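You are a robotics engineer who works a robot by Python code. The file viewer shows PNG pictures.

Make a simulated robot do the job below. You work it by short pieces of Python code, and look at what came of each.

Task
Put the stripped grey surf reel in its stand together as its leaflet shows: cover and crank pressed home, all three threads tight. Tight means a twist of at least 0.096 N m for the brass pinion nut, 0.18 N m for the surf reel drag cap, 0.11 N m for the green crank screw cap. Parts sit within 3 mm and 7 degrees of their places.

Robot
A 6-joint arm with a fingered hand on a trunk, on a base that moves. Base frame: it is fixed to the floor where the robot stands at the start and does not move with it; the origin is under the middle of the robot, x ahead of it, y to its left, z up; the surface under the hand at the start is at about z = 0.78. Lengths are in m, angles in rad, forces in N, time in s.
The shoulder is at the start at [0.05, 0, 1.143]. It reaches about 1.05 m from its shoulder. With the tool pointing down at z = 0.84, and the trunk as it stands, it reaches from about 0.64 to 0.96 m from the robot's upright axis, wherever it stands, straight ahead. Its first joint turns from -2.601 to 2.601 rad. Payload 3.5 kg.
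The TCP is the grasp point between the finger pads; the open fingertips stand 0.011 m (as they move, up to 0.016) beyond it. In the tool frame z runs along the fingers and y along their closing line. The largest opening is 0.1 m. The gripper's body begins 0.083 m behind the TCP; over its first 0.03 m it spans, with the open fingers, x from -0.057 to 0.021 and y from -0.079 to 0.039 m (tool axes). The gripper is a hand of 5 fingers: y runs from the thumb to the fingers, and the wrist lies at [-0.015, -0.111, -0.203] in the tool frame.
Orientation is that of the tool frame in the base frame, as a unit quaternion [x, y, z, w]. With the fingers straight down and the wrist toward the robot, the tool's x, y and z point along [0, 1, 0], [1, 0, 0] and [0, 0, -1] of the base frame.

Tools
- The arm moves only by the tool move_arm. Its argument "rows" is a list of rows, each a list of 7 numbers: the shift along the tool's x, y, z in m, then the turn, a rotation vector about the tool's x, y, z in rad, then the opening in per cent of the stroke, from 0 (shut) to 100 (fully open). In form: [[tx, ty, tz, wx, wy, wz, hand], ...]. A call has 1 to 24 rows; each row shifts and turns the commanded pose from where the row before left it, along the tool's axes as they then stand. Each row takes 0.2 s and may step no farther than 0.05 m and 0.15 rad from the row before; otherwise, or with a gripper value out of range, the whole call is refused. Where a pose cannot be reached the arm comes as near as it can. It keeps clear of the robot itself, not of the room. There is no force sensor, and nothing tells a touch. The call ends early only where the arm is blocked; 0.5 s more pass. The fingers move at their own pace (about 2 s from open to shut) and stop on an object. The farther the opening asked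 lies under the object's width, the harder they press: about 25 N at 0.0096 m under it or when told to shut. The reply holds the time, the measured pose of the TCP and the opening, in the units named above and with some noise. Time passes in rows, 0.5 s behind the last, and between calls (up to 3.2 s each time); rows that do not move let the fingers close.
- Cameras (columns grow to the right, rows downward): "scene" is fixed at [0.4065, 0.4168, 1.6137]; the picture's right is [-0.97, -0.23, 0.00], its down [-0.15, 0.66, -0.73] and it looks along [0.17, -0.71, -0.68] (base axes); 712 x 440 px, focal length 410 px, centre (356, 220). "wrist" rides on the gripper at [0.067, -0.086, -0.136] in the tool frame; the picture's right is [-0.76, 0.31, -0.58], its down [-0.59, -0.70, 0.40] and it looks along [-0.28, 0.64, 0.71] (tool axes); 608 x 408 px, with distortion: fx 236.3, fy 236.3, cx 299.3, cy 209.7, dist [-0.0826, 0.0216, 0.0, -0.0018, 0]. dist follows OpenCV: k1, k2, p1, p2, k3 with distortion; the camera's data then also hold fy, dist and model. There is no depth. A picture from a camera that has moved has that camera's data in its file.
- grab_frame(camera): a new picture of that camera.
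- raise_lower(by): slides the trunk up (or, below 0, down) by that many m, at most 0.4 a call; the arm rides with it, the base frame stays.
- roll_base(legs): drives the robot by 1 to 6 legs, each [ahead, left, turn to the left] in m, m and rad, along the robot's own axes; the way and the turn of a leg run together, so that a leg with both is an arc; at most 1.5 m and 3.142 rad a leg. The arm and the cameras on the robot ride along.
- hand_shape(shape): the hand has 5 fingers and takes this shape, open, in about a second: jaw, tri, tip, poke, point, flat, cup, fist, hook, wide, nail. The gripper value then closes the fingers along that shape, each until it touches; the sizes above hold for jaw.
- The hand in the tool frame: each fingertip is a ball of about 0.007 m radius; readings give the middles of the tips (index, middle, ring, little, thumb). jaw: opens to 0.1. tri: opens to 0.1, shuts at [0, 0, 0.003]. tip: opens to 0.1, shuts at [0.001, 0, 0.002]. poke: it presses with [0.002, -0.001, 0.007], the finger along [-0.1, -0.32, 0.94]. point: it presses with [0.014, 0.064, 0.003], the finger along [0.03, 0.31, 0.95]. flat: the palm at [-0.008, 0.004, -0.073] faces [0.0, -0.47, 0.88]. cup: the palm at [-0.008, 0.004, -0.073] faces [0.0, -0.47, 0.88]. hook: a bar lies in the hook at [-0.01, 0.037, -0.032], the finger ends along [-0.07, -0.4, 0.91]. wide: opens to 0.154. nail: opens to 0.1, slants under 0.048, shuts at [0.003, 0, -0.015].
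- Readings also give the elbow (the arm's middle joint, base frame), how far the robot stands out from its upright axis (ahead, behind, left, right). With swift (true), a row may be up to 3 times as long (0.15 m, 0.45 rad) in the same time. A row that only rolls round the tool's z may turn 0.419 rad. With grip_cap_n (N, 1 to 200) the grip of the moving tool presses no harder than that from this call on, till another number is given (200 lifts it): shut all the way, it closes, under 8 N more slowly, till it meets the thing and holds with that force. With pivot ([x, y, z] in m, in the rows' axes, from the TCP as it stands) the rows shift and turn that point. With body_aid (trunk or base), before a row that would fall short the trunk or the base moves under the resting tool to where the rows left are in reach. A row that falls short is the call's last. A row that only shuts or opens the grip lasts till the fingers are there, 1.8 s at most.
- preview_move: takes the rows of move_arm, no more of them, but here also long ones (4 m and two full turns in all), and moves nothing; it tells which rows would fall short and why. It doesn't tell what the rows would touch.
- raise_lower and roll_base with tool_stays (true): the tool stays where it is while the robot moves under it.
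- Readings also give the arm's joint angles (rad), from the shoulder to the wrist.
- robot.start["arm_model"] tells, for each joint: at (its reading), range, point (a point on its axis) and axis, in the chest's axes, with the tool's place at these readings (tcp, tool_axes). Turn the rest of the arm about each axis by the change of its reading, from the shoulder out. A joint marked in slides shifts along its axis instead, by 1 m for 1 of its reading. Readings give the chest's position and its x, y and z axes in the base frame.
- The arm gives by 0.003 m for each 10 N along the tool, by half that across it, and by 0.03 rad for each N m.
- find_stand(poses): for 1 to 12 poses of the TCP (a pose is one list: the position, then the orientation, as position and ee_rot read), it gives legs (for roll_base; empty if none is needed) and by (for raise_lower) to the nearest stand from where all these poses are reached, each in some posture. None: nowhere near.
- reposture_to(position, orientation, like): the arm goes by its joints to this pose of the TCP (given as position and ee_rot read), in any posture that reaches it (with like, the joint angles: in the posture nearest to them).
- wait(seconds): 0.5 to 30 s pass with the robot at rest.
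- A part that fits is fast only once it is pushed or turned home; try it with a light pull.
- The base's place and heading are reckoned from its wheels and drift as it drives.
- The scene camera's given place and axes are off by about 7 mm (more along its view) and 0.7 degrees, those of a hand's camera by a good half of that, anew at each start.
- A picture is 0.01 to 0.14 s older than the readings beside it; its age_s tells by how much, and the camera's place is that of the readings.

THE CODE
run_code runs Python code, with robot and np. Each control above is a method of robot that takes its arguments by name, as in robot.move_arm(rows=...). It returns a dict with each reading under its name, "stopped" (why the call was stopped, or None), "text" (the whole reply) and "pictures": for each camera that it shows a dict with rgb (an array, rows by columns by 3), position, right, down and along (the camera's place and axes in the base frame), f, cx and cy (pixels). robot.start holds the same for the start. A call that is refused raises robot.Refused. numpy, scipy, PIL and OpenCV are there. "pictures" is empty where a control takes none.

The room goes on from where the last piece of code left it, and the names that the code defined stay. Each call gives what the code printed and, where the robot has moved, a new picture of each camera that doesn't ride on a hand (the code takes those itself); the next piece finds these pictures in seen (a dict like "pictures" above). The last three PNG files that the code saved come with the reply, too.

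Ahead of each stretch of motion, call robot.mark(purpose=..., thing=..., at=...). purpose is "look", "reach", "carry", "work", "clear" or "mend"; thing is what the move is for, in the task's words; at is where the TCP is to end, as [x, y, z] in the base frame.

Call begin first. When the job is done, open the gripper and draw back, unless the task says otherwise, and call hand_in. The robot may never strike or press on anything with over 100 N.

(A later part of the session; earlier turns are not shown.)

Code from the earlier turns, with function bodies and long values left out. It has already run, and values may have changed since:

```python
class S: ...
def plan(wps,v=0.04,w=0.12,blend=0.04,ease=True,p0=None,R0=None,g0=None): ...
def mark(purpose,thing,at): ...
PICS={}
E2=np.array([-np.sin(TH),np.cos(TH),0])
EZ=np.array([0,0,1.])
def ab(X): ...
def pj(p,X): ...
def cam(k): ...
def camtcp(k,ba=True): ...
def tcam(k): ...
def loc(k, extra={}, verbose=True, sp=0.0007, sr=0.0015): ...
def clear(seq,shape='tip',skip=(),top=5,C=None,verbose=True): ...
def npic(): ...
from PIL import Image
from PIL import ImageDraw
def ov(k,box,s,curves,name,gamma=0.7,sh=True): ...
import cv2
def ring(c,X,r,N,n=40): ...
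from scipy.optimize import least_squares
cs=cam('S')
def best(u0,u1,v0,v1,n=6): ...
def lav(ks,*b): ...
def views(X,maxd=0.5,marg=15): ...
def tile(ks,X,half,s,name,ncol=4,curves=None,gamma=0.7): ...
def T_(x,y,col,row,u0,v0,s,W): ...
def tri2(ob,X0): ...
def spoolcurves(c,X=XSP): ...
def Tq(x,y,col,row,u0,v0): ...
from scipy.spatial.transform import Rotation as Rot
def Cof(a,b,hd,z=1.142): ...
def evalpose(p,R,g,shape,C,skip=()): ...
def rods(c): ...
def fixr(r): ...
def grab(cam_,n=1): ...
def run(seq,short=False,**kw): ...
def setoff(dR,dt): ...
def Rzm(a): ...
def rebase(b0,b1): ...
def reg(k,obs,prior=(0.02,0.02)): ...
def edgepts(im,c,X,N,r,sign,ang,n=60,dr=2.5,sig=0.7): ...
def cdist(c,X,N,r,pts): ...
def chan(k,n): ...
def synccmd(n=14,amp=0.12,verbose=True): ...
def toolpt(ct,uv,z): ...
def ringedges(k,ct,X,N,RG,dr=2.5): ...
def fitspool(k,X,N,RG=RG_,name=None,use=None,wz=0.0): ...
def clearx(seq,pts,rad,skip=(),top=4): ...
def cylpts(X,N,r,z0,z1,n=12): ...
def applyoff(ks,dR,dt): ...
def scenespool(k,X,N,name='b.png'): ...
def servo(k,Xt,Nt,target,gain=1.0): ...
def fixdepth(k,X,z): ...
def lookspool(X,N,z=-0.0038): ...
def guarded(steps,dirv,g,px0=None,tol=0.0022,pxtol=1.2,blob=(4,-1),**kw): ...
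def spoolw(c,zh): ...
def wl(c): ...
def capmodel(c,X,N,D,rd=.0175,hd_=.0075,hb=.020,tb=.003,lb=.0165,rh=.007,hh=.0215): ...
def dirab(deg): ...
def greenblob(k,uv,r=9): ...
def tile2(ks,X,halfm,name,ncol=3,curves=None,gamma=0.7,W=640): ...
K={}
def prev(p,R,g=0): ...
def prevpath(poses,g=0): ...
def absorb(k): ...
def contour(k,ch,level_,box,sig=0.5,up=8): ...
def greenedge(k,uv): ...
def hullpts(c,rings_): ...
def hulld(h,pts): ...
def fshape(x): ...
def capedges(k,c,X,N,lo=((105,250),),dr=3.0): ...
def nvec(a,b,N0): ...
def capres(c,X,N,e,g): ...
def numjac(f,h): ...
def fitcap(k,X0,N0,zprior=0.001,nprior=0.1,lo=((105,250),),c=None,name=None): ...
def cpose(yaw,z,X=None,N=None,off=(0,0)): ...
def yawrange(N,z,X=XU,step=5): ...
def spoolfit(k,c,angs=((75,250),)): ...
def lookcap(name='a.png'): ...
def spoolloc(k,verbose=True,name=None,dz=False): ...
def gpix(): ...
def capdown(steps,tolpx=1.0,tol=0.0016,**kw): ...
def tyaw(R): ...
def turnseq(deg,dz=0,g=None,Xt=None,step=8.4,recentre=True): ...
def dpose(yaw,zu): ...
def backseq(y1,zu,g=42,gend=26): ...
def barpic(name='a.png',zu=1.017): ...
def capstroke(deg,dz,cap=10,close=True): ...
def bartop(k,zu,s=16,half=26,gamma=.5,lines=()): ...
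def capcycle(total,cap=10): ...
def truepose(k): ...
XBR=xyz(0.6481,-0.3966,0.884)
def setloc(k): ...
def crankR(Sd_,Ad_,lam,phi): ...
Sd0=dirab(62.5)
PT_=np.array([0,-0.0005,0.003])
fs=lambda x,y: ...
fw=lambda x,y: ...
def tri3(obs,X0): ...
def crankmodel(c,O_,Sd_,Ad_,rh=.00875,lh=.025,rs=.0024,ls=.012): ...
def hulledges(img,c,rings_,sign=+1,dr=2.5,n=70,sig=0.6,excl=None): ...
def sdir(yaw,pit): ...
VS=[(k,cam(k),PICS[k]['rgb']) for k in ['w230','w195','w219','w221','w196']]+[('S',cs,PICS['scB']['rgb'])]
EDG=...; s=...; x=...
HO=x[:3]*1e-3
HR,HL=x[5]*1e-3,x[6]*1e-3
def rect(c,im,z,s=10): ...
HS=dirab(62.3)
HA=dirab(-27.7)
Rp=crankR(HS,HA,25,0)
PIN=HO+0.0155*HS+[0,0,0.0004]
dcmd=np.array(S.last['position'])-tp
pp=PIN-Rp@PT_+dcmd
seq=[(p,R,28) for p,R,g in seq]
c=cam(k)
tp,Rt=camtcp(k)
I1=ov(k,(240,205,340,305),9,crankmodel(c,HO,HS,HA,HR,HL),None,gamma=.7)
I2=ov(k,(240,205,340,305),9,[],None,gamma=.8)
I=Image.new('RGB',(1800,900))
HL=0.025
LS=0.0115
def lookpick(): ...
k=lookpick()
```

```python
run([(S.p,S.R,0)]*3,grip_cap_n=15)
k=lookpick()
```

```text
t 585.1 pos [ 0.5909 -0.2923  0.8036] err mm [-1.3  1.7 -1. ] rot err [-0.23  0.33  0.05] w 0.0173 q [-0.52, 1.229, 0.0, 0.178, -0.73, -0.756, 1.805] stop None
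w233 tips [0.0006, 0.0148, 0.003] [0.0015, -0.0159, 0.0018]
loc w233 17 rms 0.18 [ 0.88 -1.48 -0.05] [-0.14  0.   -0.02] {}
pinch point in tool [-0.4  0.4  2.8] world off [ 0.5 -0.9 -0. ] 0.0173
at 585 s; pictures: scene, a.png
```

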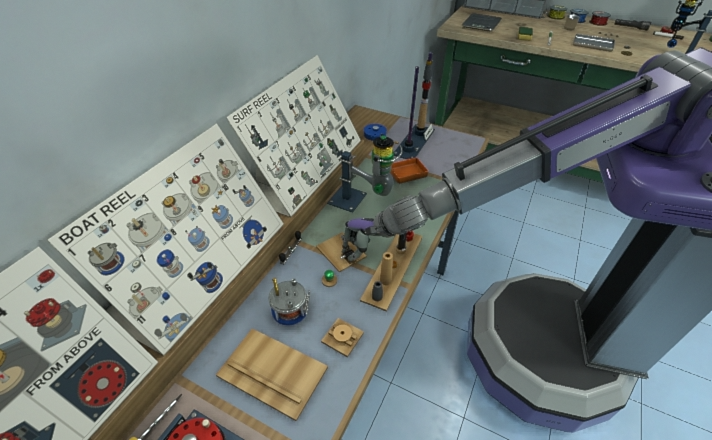

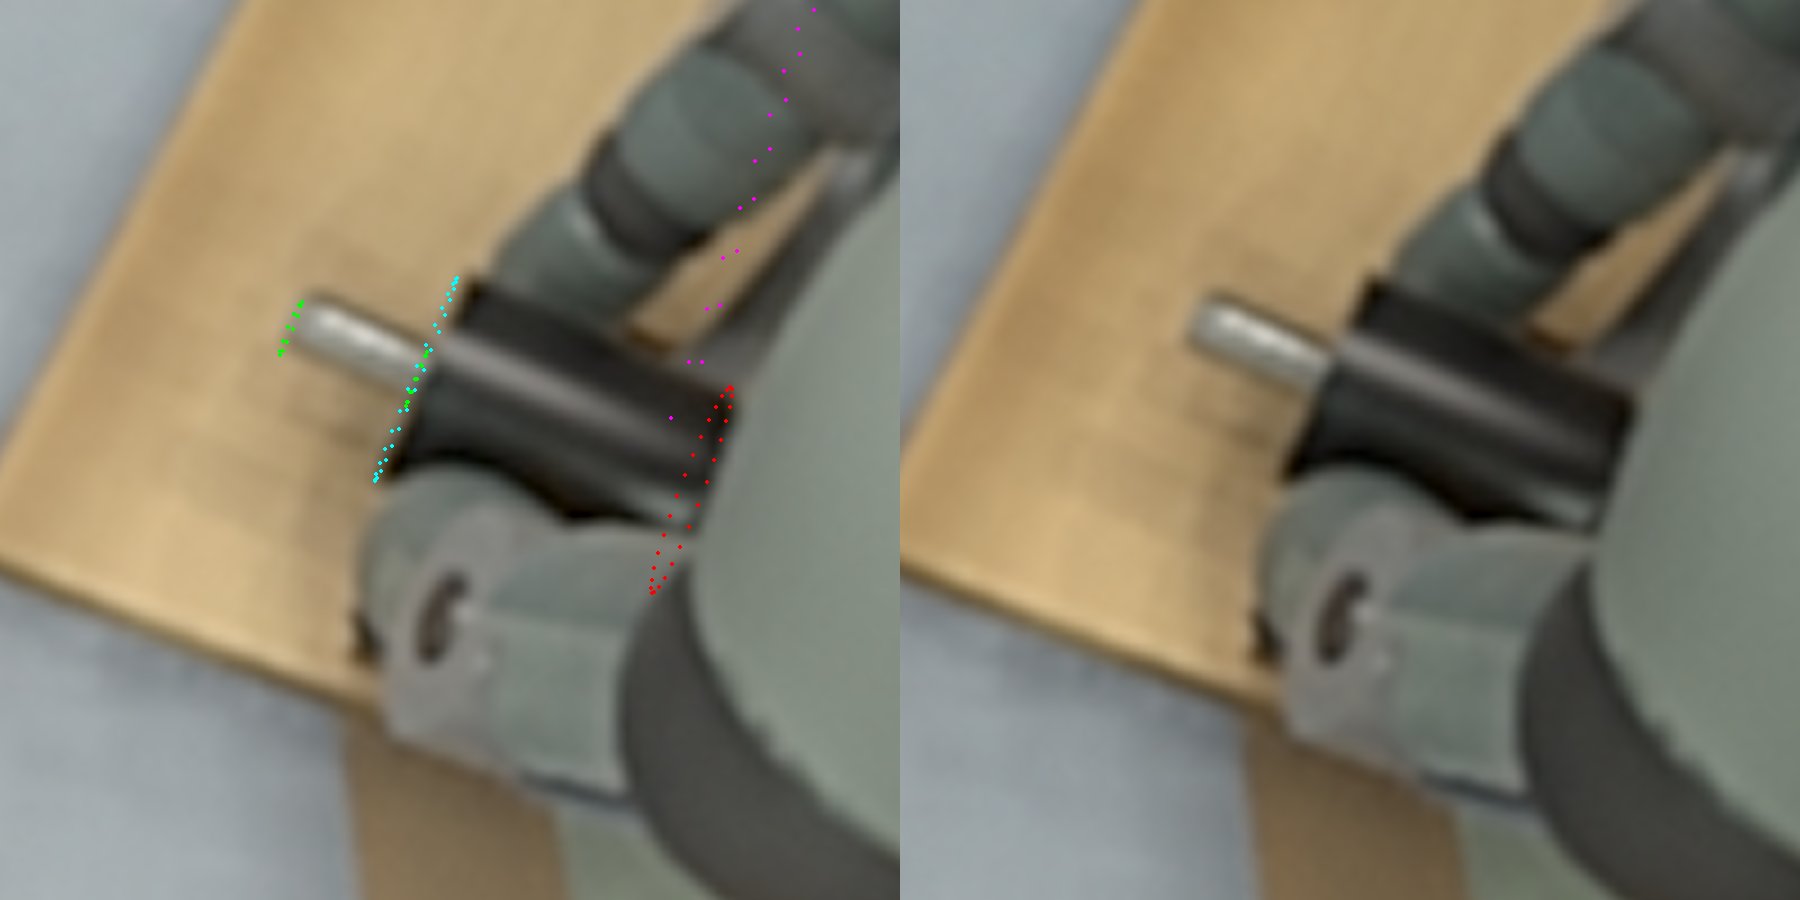

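```python
KPK='w233'
mark('carry','crank',XBR-0.025*E2)
run([(S.p+[0,0,0.006],S.R,0),(S.p+[0,0,0.015],S.R,0)])
k=npic(); loc(k,sp=.002,sr=.003); tp,Rt=camtcp(k); tp0,R0=camtcp(KPK)
Ot=R0.T@(HO-tp0); St=R0.T@HS; At=R0.T@HA; ct=tcam(k)
I1=ov(k,(240,205,340,305),9,crankmodel(ct,Ot,St,At,HR,HL,ls=LS),None,gamma=.7); I2=ov(k,(240,205,340,305),9,[],None,gamma=.8)
I=Image.new('RGB',(1800,900)); I.paste(I1,(0,0)); I.paste(I2,(900,0)); I.save('a.png')
sc=grab('scene',8); PICS['s'+k]=sc
Kt=R0.T@(K['knob']-tp0)
I1=ov(sc,(315,215,375,275),15,crankmodel(cs,tp+Rt@Ot,Rt@St,Rt@At,HR,HL,ls=LS)+[ring(cs,tp+Rt@Kt,.015,cs['along'])],None,gamma=.7); I2=ov(sc,(315,215,375,275),15,[],None,gamma=.8)
I=Image.new('RGB',(1800,900)); I.paste(I1,(0,0)); I.paste(I2,(900,0)); I.save('b.png')
```

```text
t 586.0 pos [ 0.5906 -0.2928  0.8186] err mm [-1.6  1.2 -1. ] rot err [-0.33  0.28  0.03] w 0.014 q [-0.52, 1.25, 0.0, 0.173, -0.714, -0.771, 1.784] stop None
w234 tips [0.0007, 0.0141, 0.0029] [0.0002, -0.0151, 0.0026]
loc w234 19 rms 0.11 [-0.09 -0.64 -0.88] [-0.09 -0.11  0.  ] {}
at 586 s; pictures: scene, a.png, b.png
```

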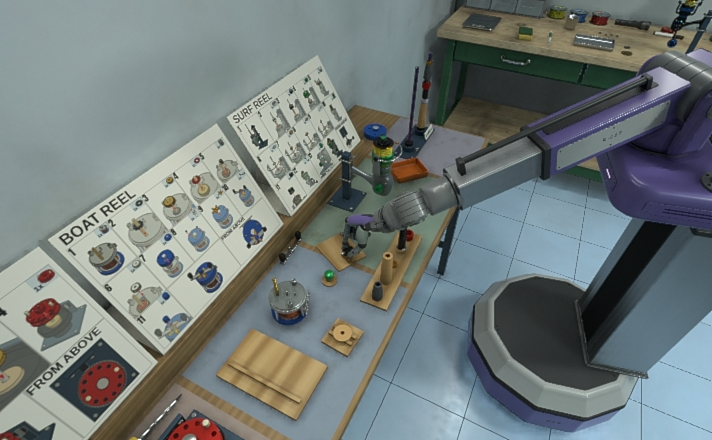

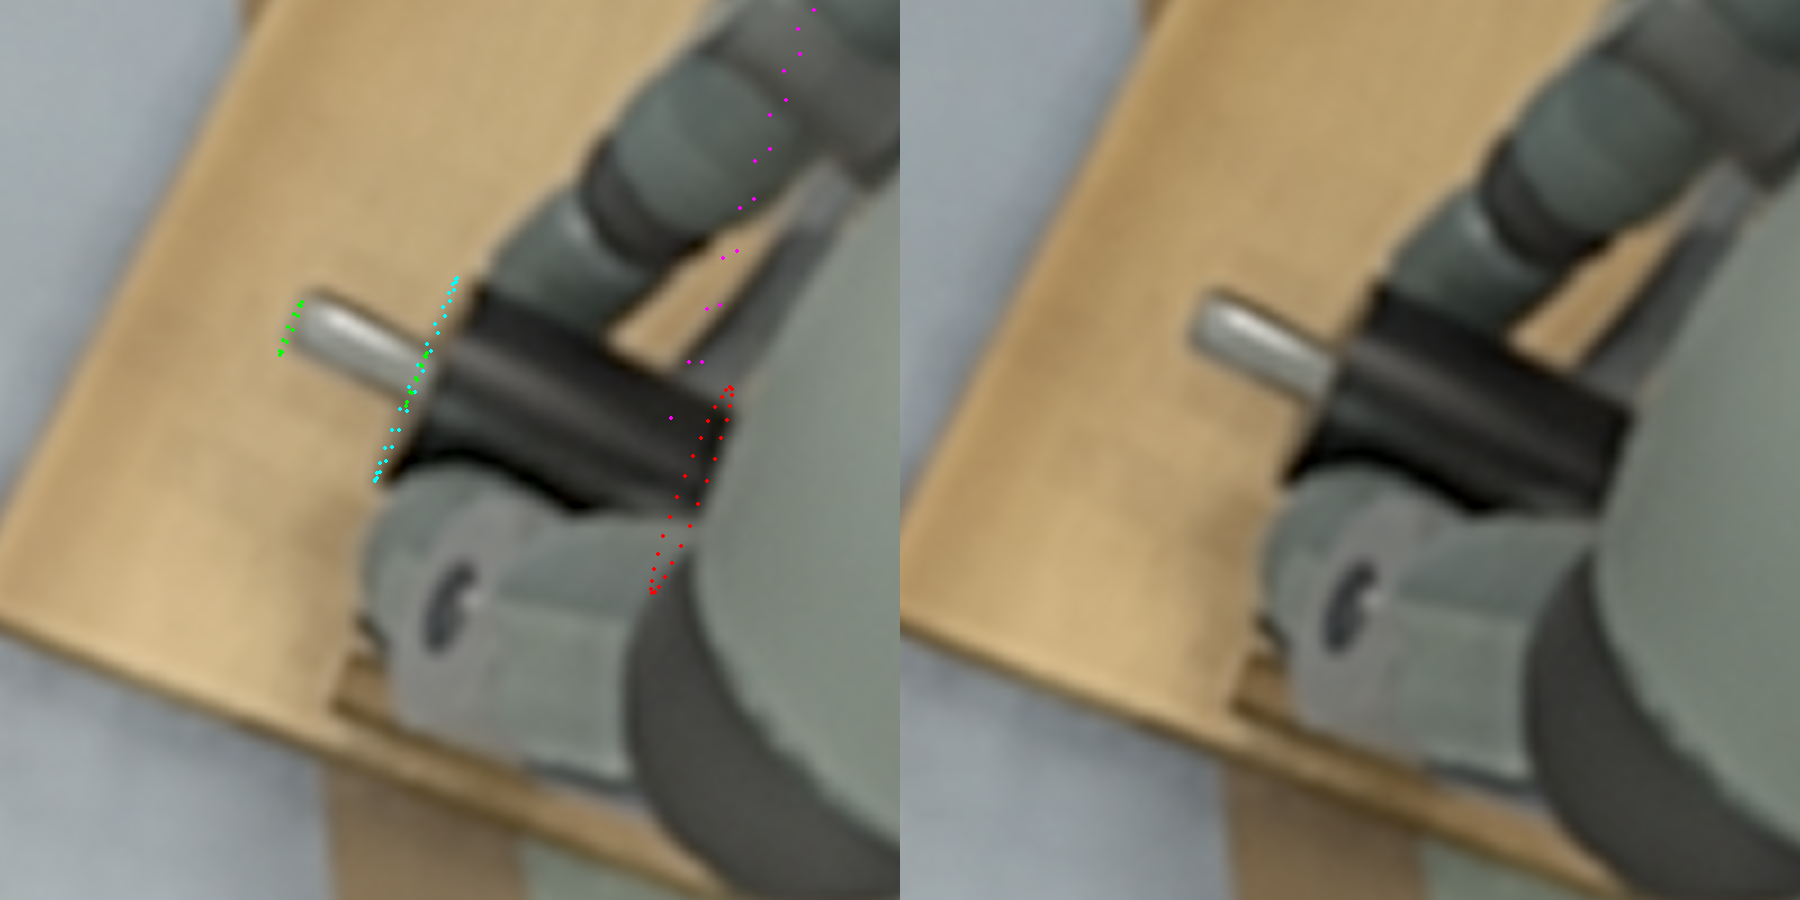

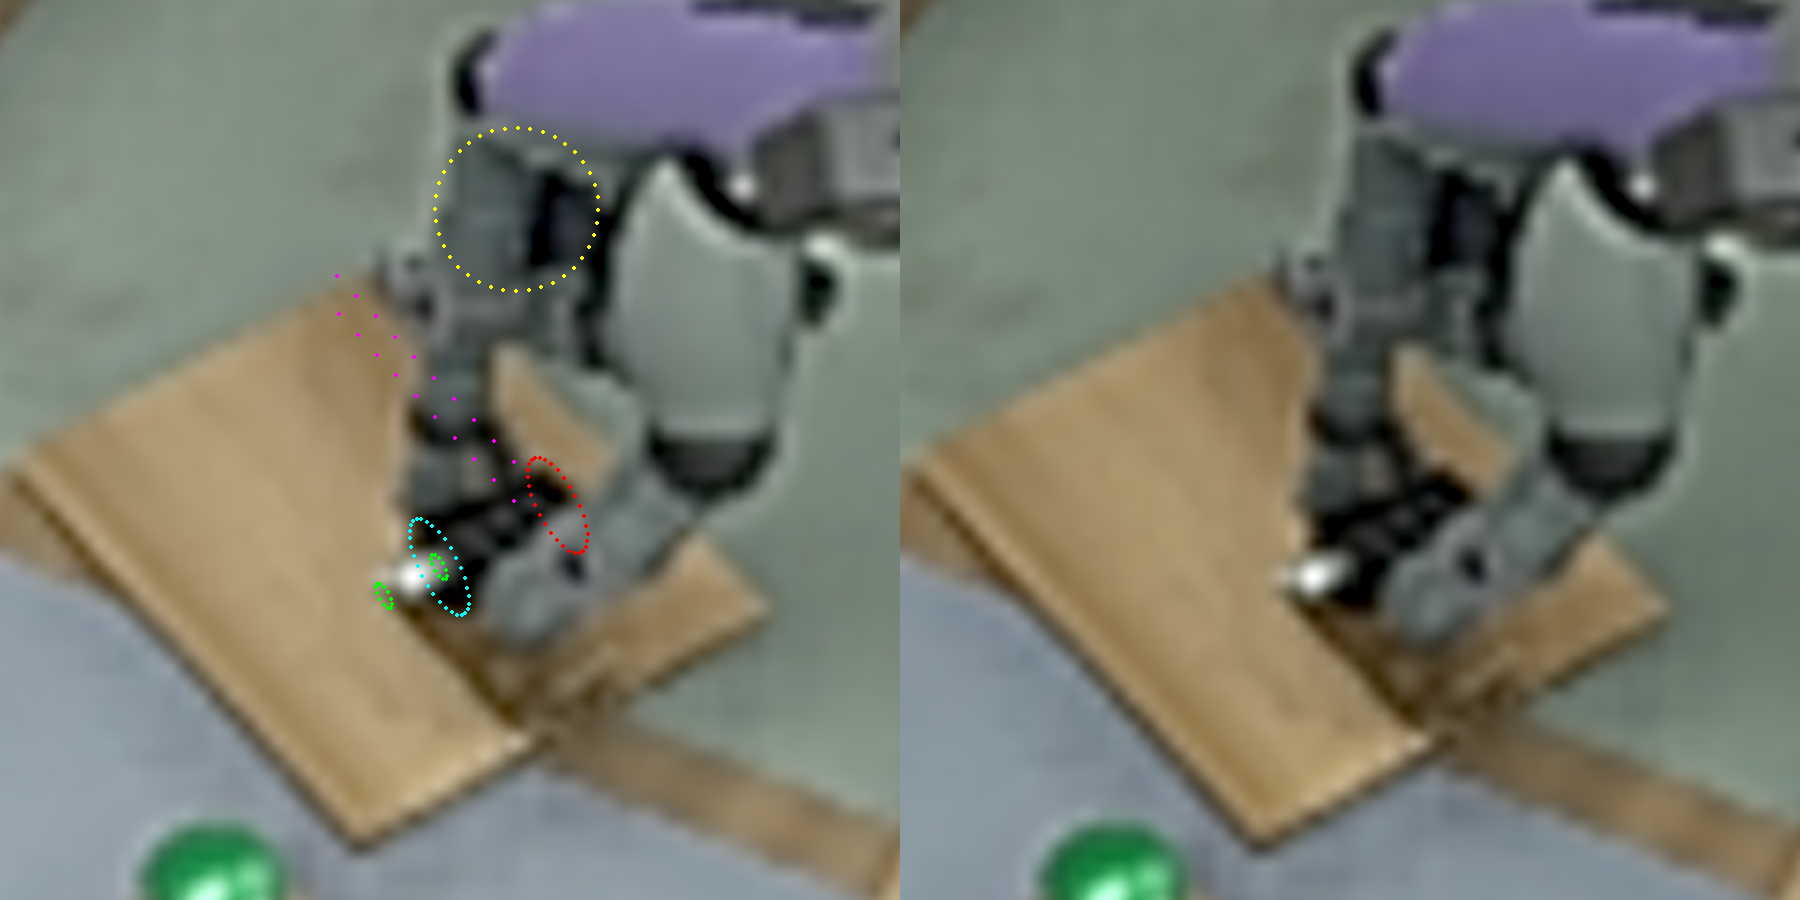

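```python
# crank frame: origin hub outer face centre; axes A (arm), S (stub), U
CK=dict(rh=.009,lh=.025,rs=.0026,ls=.0115,a0=.0035,a1=-.0045,w0=.003,w1=.002)
def lineedge(img,P0,P1,n,side,dr=2.0,sig=0.6):
    "edge points near the segment P0-P1 (pixels); img may have several channels"
    g=cv2.GaussianBlur(img.astype(np.float32),(0,0),sig); d=(P1-P0)/np.linalg.norm(P1-P0); nn=np.array([d[1],-d[0]]); t=np.linspace(-dr,dr,41); out=[]
    for a in np.linspace(0,1,n):
        p=P0+(P1-P0)*a; v=0
        for o in (-.5,0,.5):
            q=(p+o*d+t[:,None]*nn).astype(np.float32); v=v+cv2.remap(g,q[None,:,0],q[None,:,1],cv2.INTER_CUBIC)[0].astype(float).reshape(41,-1)/3
        v=cv2.GaussianBlur(v,(1,7),1.5); gr=np.linalg.norm(np.gradient(v,axis=0),axis=1); gr[:3]=gr[-3:]=0; j=np.argmax(gr)
        if 3<j<37: 
            den=gr[j-1]-2*gr[j]+gr[j+1]; o=0.5*(gr[j-1]-gr[j+1])/den if den<0 else 0; out.append(p+(t[j]+o*(t[1]-t[0]))*nn)
    return np.array(out).reshape(-1,2)
def cranklines(c,O_,Rk,CK=CK):
    A_,S_,U_=Rk.T; L={}
    def sil(X0,X1,r0,r1,sg):
        D=(X1-X0)/np.linalg.norm(X1-X0); out=[]
        for X,r in ((X0,r0),(X1,r1)):
            v=X-c['position']; e=np.cross(v,D); e/=np.linalg.norm(e); out.append(X+sg*r*e)
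        return pj(c,np.array(out))
    sg=np.sign(np.cross(O_-c['position'],S_)@A_)
    L['hubTop']=sil(O_+.001*S_,O_+(CK['lh']-.001)*S_,CK['rh'],CK['rh'],sg)
    L['stubTop']=sil(O_+(CK['lh']+.002)*S_,O_+(CK['lh']+CK['ls']-.0015)*S_,CK['rs'],CK['rs'],sg)
    L['stubBot']=sil(O_+(CK['lh']+.002)*S_,O_+(CK['lh']+CK['ls']-.0015)*S_,CK['rs'],CK['rs'],-sg)
    v=O_-c['position']; e=np.cross(v,S_); e*=sg/np.linalg.norm(e)
    X=O_+CK['lh']*S_; L['face1']=pj(c,np.array([X+.0075*e,X+.0045*e])); L['face2']=pj(c,np.array([X-.0045*e,X-.007*e]))
    X=O_+(CK['lh']+CK['ls'])*S_; L['tip']=pj(c,np.array([X+.001*e,X-.001*e]))
    ax=lambda t:O_+(.009+.056*t)*A_+(CK['a0']+(CK['a1']-CK['a0'])*t)*S_; w=lambda t:CK['w0']+(CK['w1']-CK['w0'])*t
    s2=np.sign(np.cross(v,A_)@S_)
    L['armIn']=sil(ax(.12),ax(.55),w(.12),w(.55),s2)
    return L
NP_=dict(hubTop=12,stubTop=6,stubBot=6,face1=3,face2=3,tip=2,armIn=12)
def ld(P,Lp):
    d=(Lp[1]-Lp[0])/np.linalg.norm(Lp[1]-Lp[0]); return (P-Lp[0])@np.array([d[1],-d[0]])
def crankedges(k,c,O_,Rk,dr=2.0):
    im=np.clip(PICS[k]['rgb'],0,255).astype(np.float32); L=cranklines(c,O_,Rk)
    ch=np.dstack([im.mean(2)*0.5,1.5*(im[...,0]-im[...,2]),1.5*(im[...,1]-im[...,0])]); E_={}
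    for n,Lp in L.items(): E_[n]=lineedge(im.mean(2) if n[:3] in('hub','fac') else ch,Lp[0],Lp[1],NP_[n],1,dr)
    return E_
def crankov(k,c,O_,Rk,E_=None,box=(240,205,340,305),s=9,extra=[]):
    L=cranklines(c,O_,Rk); t=np.linspace(0,1,12)[:,None]
    return ov(k,box,s,[np.vstack(list(E_.values())) if E_ else [],np.vstack([l[0]+(l[1]-l[0])*t for l in L.values()])]+extra,None,gamma=.8)
Rk0=np.c_[HA,HS,EZ]
I=Image.new('RGB',(1800,900))
for i,k in enumerate(['w231','w232']):
    c=cam(k); E_=crankedges(k,c,HO,Rk0,2.5); L=cranklines(c,HO,Rk0)
    print(k,{n:np.round(ld(e,L[n]),1).tolist() for n,e in E_.items()}); I.paste(crankov(k,c,HO,Rk0,E_),(900*i,0))
I.save('a.png')
```

```text
w231 {'hubTop': [-0.4, -1.4, -0.6, -0.4, -0.4, -0.6, -1.6, -1.6, -1.5, -1.6, -0.6, -0.6], 'stubTop': [0.4, 0.2, 0.9, 0.7, 0.5, 0.2], 'stubBot': [-1.0, -1.1, -1.4, -0.7, -0.9, -0.1], 'face1': [-0.5, -0.7, -1.0], 'face2': [-0.5, -0.7, -0.4], 'tip': [-1.6, -0.8], 'armIn': [-0.4, -1.3, -1.3, -1.4, -1.6, -1.6, -2.1, 2.0, 1.1, 0.3, 0.4]}
w232 {'hubTop': [0.5, -0.4, 0.5, 0.4, 0.5, 0.7, -1.5, -0.3, -0.1, -0.2, -0.3, -0.3], 'stubTop': [1.4, 1.2, 1.1, 0.8, 1.6, 0.3], 'stubBot': [-0.1, -0.3, -0.5, -0.6, 0.0, -0.1], 'face1': [0.3, 0.8, 0.7], 'face2': [0.4, 0.8, 0.5], 'tip': [-0.5, -0.6], 'armIn': [-1.5, -1.6, 2.0, 1.1, -0.1, -1.0, -1.2]}
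at 586 s; pictures: a.png
```

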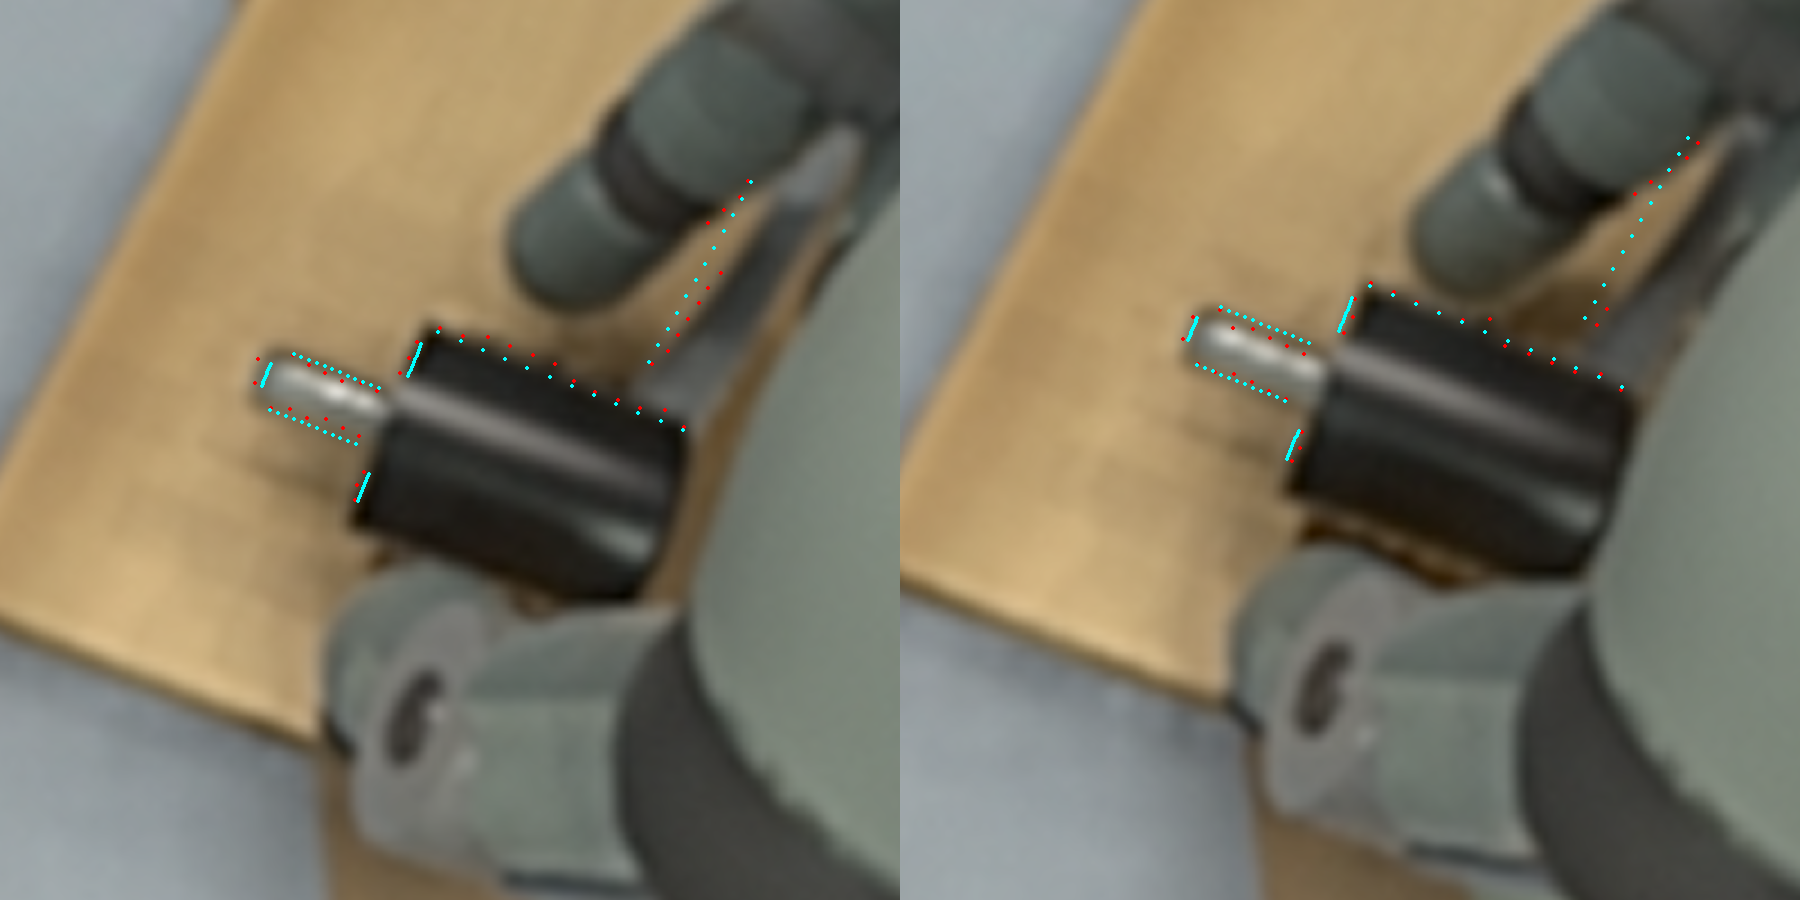

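```python
def lineedge(img,P0,P1,n,side,dr=2.0,sig=0.8):
    g=cv2.GaussianBlur(img.astype(np.float32),(0,0),sig); g=g.reshape(*g.shape[:2],-1)
    from scipy.ndimage import map_coordinates
    d=(P1-P0)/np.linalg.norm(P1-P0); nn=np.array([d[1],-d[0]]); t=np.linspace(-dr-1,dr+1,61); out=[]
    u0,v0=int(min(P0[0],P1[0]))-10,int(min(P0[1],P1[1]))-10; sub=g[v0:int(max(P0[1],P1[1]))+11,u0:int(max(P0[0],P1[0]))+11]
    for a in np.linspace(0,1,n):
        p=P0+(P1-P0)*a; v=0
        for o in (-.6,0,.6):
            q=p+o*d+t[:,None]*nn-[u0,v0]; v=v+np.stack([map_coordinates(sub[...,j],[q[:,1],q[:,0]],order=3) for j in range(sub.shape[2])],1)/3
        gr=np.linalg.norm(np.gradient(v,axis=0),axis=1); m=np.abs(t)<=dr; j=np.argmax(gr*m)
        if abs(t[j])<dr-.1 and gr[j]>0.15:
            w=np.clip(gr-0.6*gr[j],0,None)*(np.abs(t-t[j])<1.3); out.append(p+(w@t/w.sum())*nn)
    return np.array(out).reshape(-1,2)
def crankedges(k,c,O_,Rk,dr=2.0):
    im=np.clip(PICS[k]['rgb'],0,255).astype(np.float32); L=cranklines(c,O_,Rk)
    ch=np.dstack([im[...,0]-im[...,2],im[...,1]-im[...,0]]); E_={}
    for n,Lp in L.items(): E_[n]=lineedge(im.mean(2) if n[:3] in('hub','fac') else ch,Lp[0],Lp[1],NP_[n],1,dr)
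    return E_
CK.update(a0=.0025,a1=-.0085)
I=Image.new('RGB',(1800,900))
for i,k in enumerate(['w231','w232']):
    c=cam(k); E_=crankedges(k,c,HO,Rk0,2.0); L=cranklines(c,HO,Rk0)
    print(k,{n:np.round(ld(e,L[n]),1).tolist() for n,e in E_.items()}); I.paste(crankov(k,c,HO,Rk0,E_),(900*i,0))
I.save('a.png')
```

```text
w231 {'hubTop': [-0.6, -1.0, -0.8, -0.6, -0.5, -0.9, -1.7, -1.4, -1.2, -1.4, -0.8, -0.6], 'stubTop': [-0.3, -0.2, -0.2, -0.0, 0.1, 0.3], 'stubBot': [-1.0, -0.9, -0.9, -0.8, -0.6, -0.5], 'face1': [-0.6, -0.8, -0.8], 'face2': [-0.5, -0.5, -0.4], 'tip': [-1.2, -1.2], 'armIn': [1.0, 0.7, 0.5, 0.3, 0.2, 0.1, 0.0, -0.1, -0.2, -0.4, -0.5, -0.7]}
w232 {'hubTop': [0.1, 0.0, 0.2, 0.2, 0.4, 0.4, -1.0, 0.1, 0.2, 0.1, -0.3, -0.2], 'stubTop': [0.6, 0.6, 0.6, 0.6, 0.5, 0.8], 'stubBot': [-0.4, -0.3, -0.4, -0.3, -0.3, -0.4], 'face1': [0.5, 0.6, 0.5], 'face2': [0.7, 0.7, 0.6], 'tip': [-0.3, -0.3], 'armIn': [0.1, -0.2, -0.6, -0.8, -1.0, -0.9, -1.0, -1.2, -1.4, -1.6, -1.8, -1.8]}
at 586 s; pictures: a.png
```

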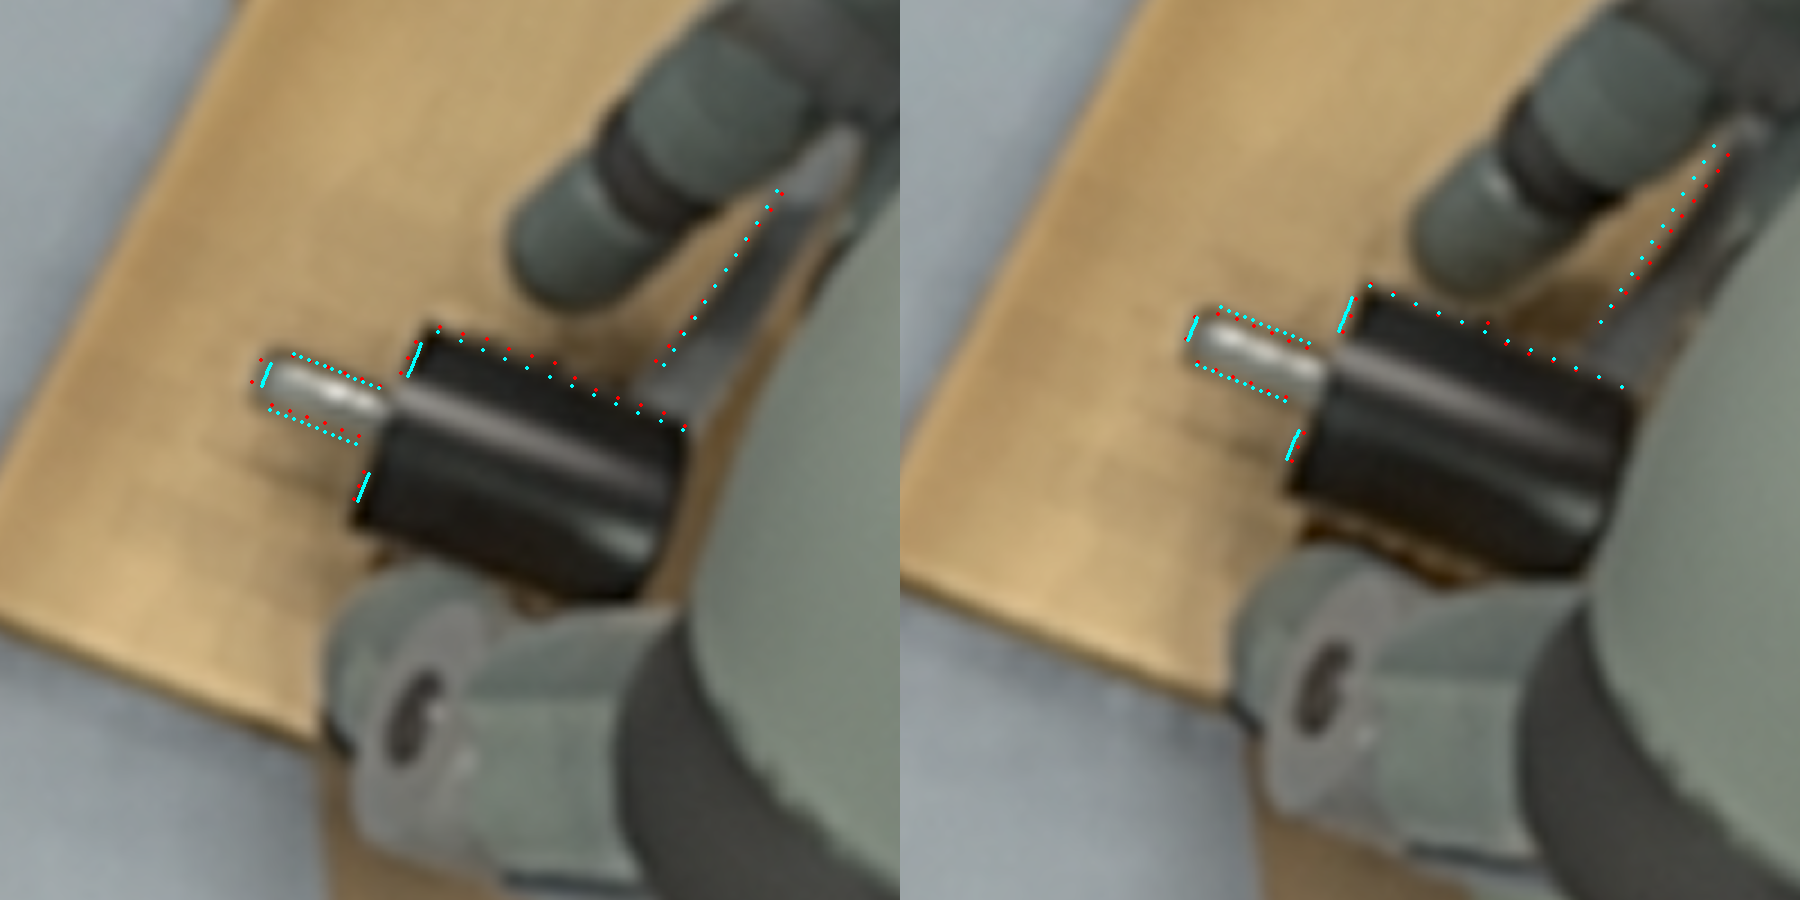

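```python
CK.update(a0=.0033,a1=-.0112,rs=.00228,ls=.012)
def fitcrank(k,O0,Rk0_,ymid=None,verbose=True,skip=(),prior_rot=(8,8,8),name=None):
    c=tcam(k); x=np.zeros(6); Pp=O0+0.016*Rk0_[:,1]
    def pose(x):
        Rk=Rk0_@Rot.from_rotvec(np.radians(x[3:])).as_matrix(); return Pp+Rk0_@x[:3]*1e-3-0.016*Rk[:,1],Rk
    for it in range(4):
        O_,Rk=pose(x); E_=crankedges(k,c,O_,Rk,2.8 if it<2 else 1.6)
        E_={n:e for n,e in E_.items() if n not in skip and len(e)}
        def f(x):
            O_,Rk=pose(x); L=cranklines(c,O_,Rk); P_=O_+0.016*Rk[:,1]
            return np.r_[np.concatenate([ld(e,L[n])/0.25 for n,e in E_.items()]),(P_[1]-(Pp[1] if ymid is None else ymid))/0.0003,x[:3]/3,x[3:]/np.array(prior_rot)]
        s=least_squares(f,x,jac=numjac(f,np.array([.05]*3+[.2]*3)),loss='soft_l1'); x=s.x
    O_,Rk=pose(x); tip=O_+(CK['lh']+CK['ls'])*Rk[:,1]
    if verbose: print(k,'shift A,S,U',np.round(x[:3],2),'tilt,roll,yaw',np.round(x[3:],1),'tip',np.round(tip*1e3,1),'S',np.round(Rk[:,1],3),'rms',(s.fun[:-7].std()*.25).round(2),'sd',np.round(np.sqrt(np.diag(np.linalg.inv(s.jac.T@s.jac))),1))
    return O_,Rk,crankov(k,c,O_,Rk,E_)
tp0,R0=camtcp('w232'); Ot=R0.T@(HO-tp0); Rkt=R0.T@Rk0
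I=Image.new('RGB',(1800,1800))
for i,k in enumerate(['w232','w233','w234']):
    O_,Rk,m=fitcrank(k,Ot,Rkt,ymid=None if i==0 else 0.0); I.paste(m,(900*(i%2),900*(i//2)))
I.save('a.png')
```

```text
w232 shift A,S,U [-0.06 -0.4  -0.08] tilt,roll,yaw [0.1 3.3 0.1] tip [18.6 -0.2 11.2] S [ 0.91  -0.     0.414] rms 0.23 sd [0.3 0.1 0.5 1.4 8.4 0.9]
w233 shift A,S,U [ 0.05 -0.15  0.75] tilt,roll,yaw [ 1.   4.6 -2.4] tip [19.3  0.8 10.2] S [0.915 0.043 0.401] rms 0.16 sd [0.3 0.1 0.5 1.9 8.7 1.2]
w234 shift A,S,U [-0.1  -0.38  0.22] tilt,roll,yaw [ 5.1  2.4 -1.3] tip [19.4  0.3  9.2] S [0.942 0.025 0.333] rms 0.43 sd [0.4 0.1 0.6 0.9 8.5 0.7]
at 586 s; pictures: a.png
```

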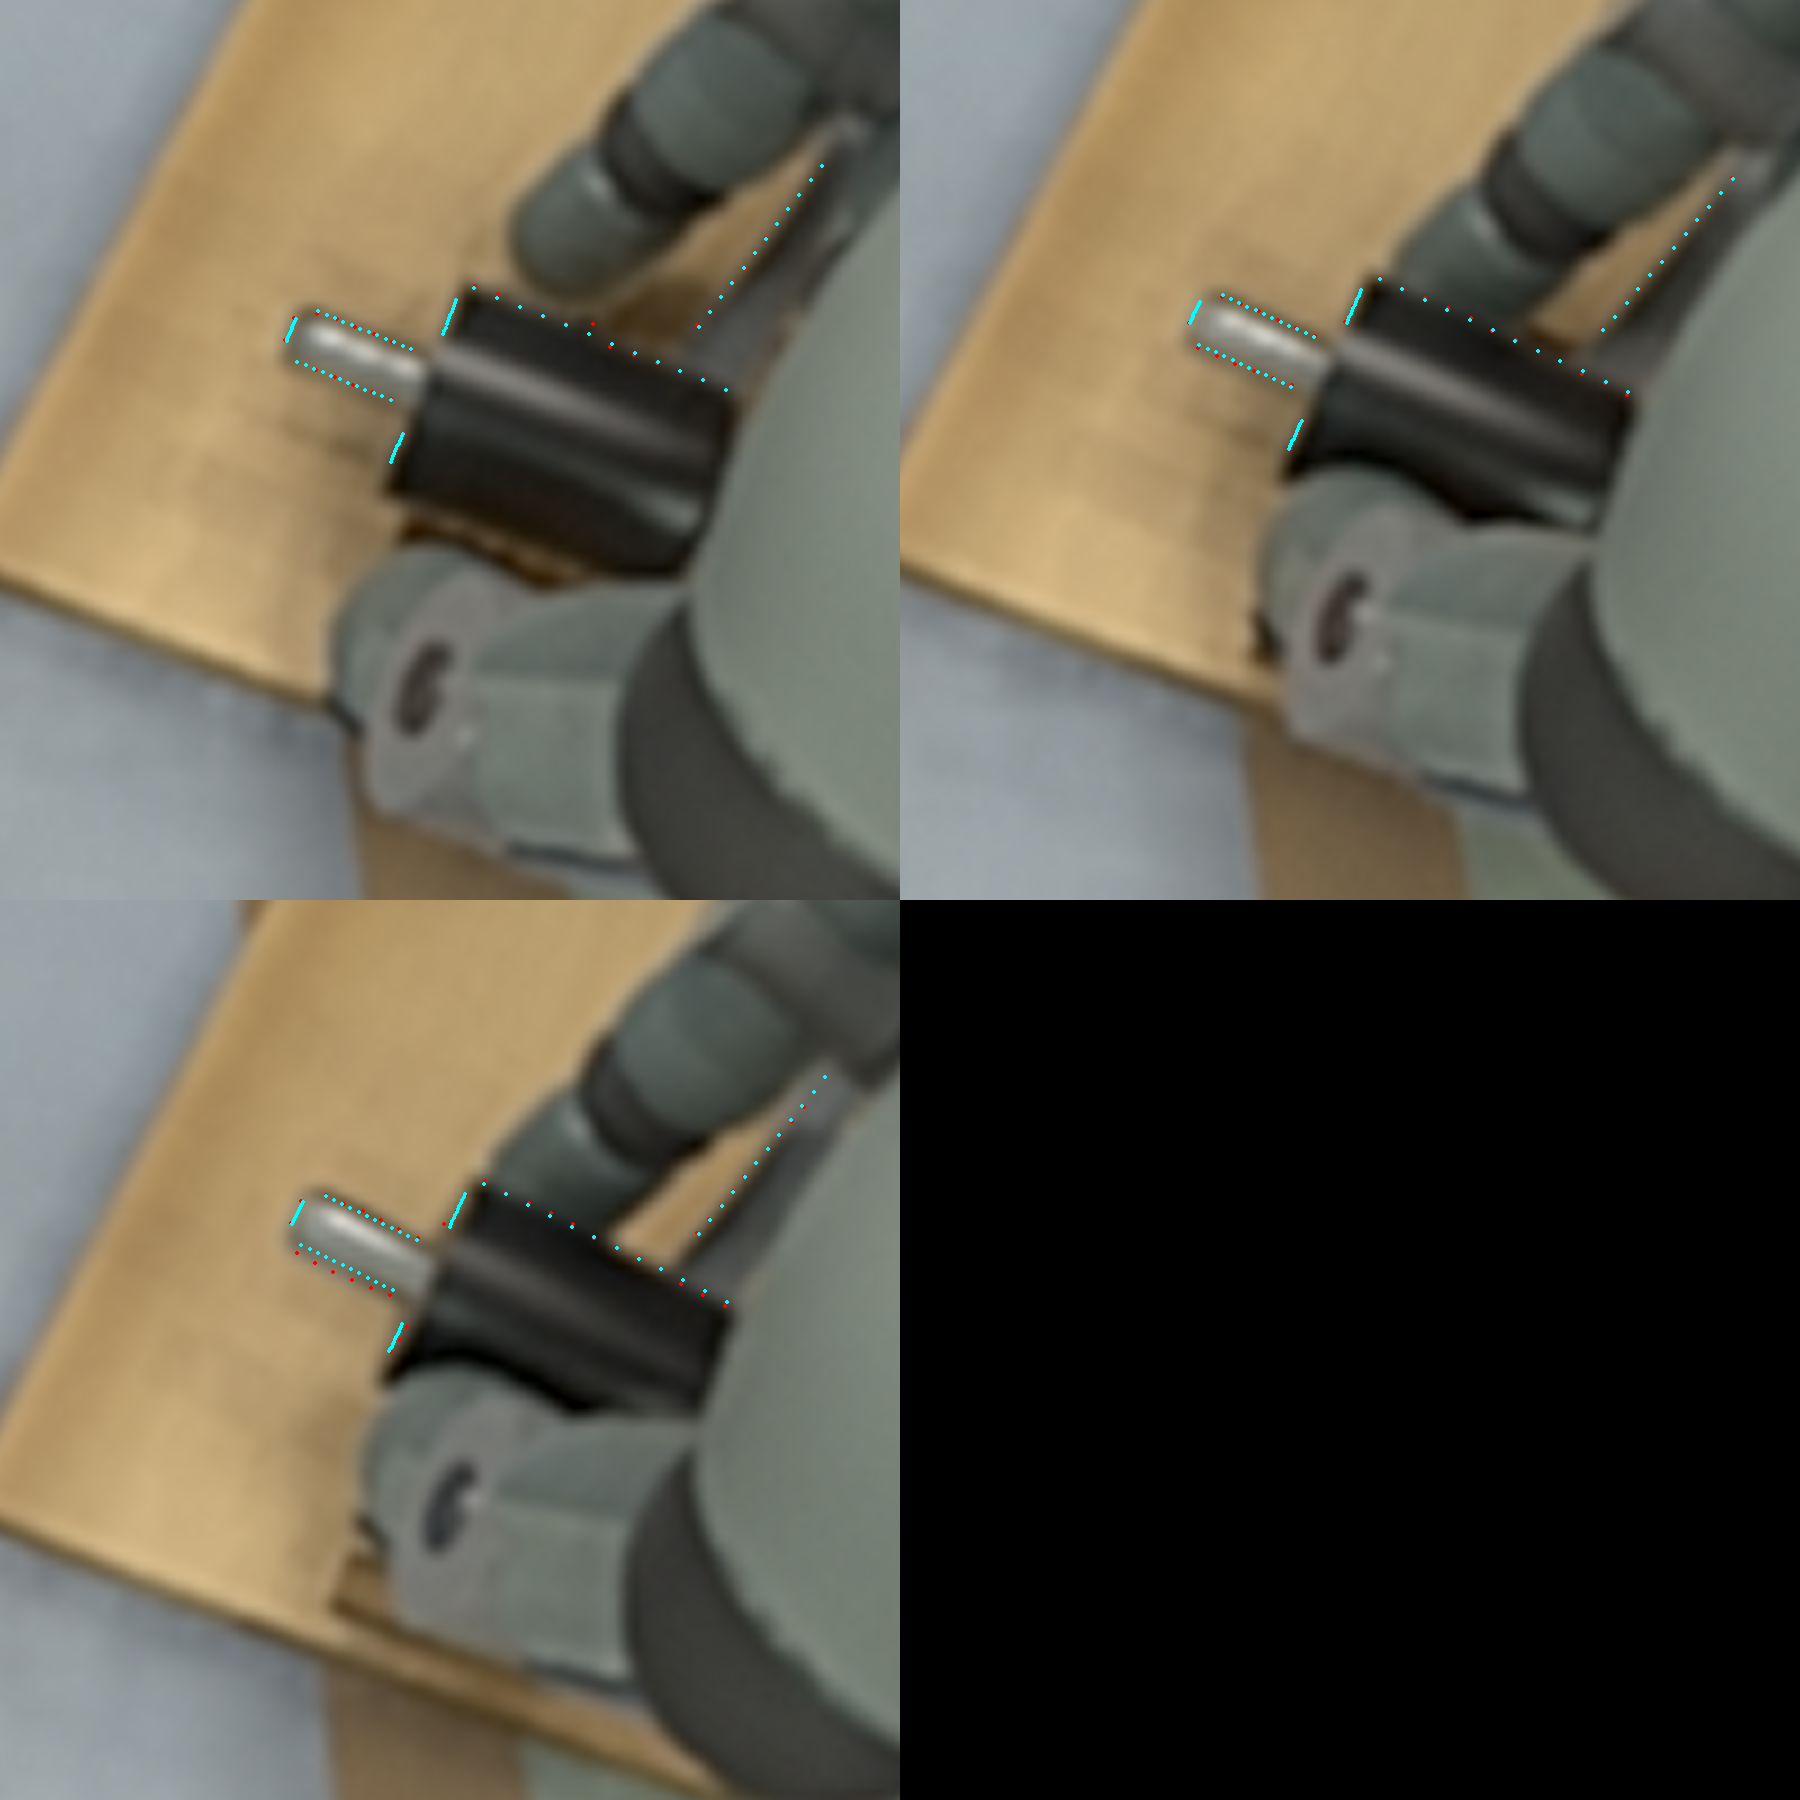

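```python
seq=plan([(S.p+[0,0,0.075],S.R,0,0.022)])
run(seq,grip_cap_n=25); print(len(seq))
k=npic(); O_,Rk,m=fitcrank(k,O_,Rk,ymid=0.0); m.save('a.png')
print('tilt vs pick',np.degrees(np.arctan2(0.414,0.91)-np.arctan2(Rk[2,1],Rk[0,1])))
```

```text
t 587.5 pos [ 0.5907 -0.2939  0.8932] err mm [-1.5  0.1 -1.4] rot err [-0.23  0.33  0.05] w 0.0123 q [-0.517, 1.363, 0.0, 0.154, -0.646, -0.859, 1.682] stop None
5
w235 tips [0.0007, 0.0141, 0.0029] [0.0011, -0.0153, 0.0028]
w235 shift A,S,U [ 0.02  1.06 -0.72] tilt,roll,yaw [ 1.9  0.  -0.4] tip [20.4  0.5  9.6] S [0.953 0.034 0.302] rms 0.57 sd [0.4 0.1 0.6 0.9 8.  0.4]
tilt vs pick 6.871671635793136
at 588 s; pictures: scene, a.png
```

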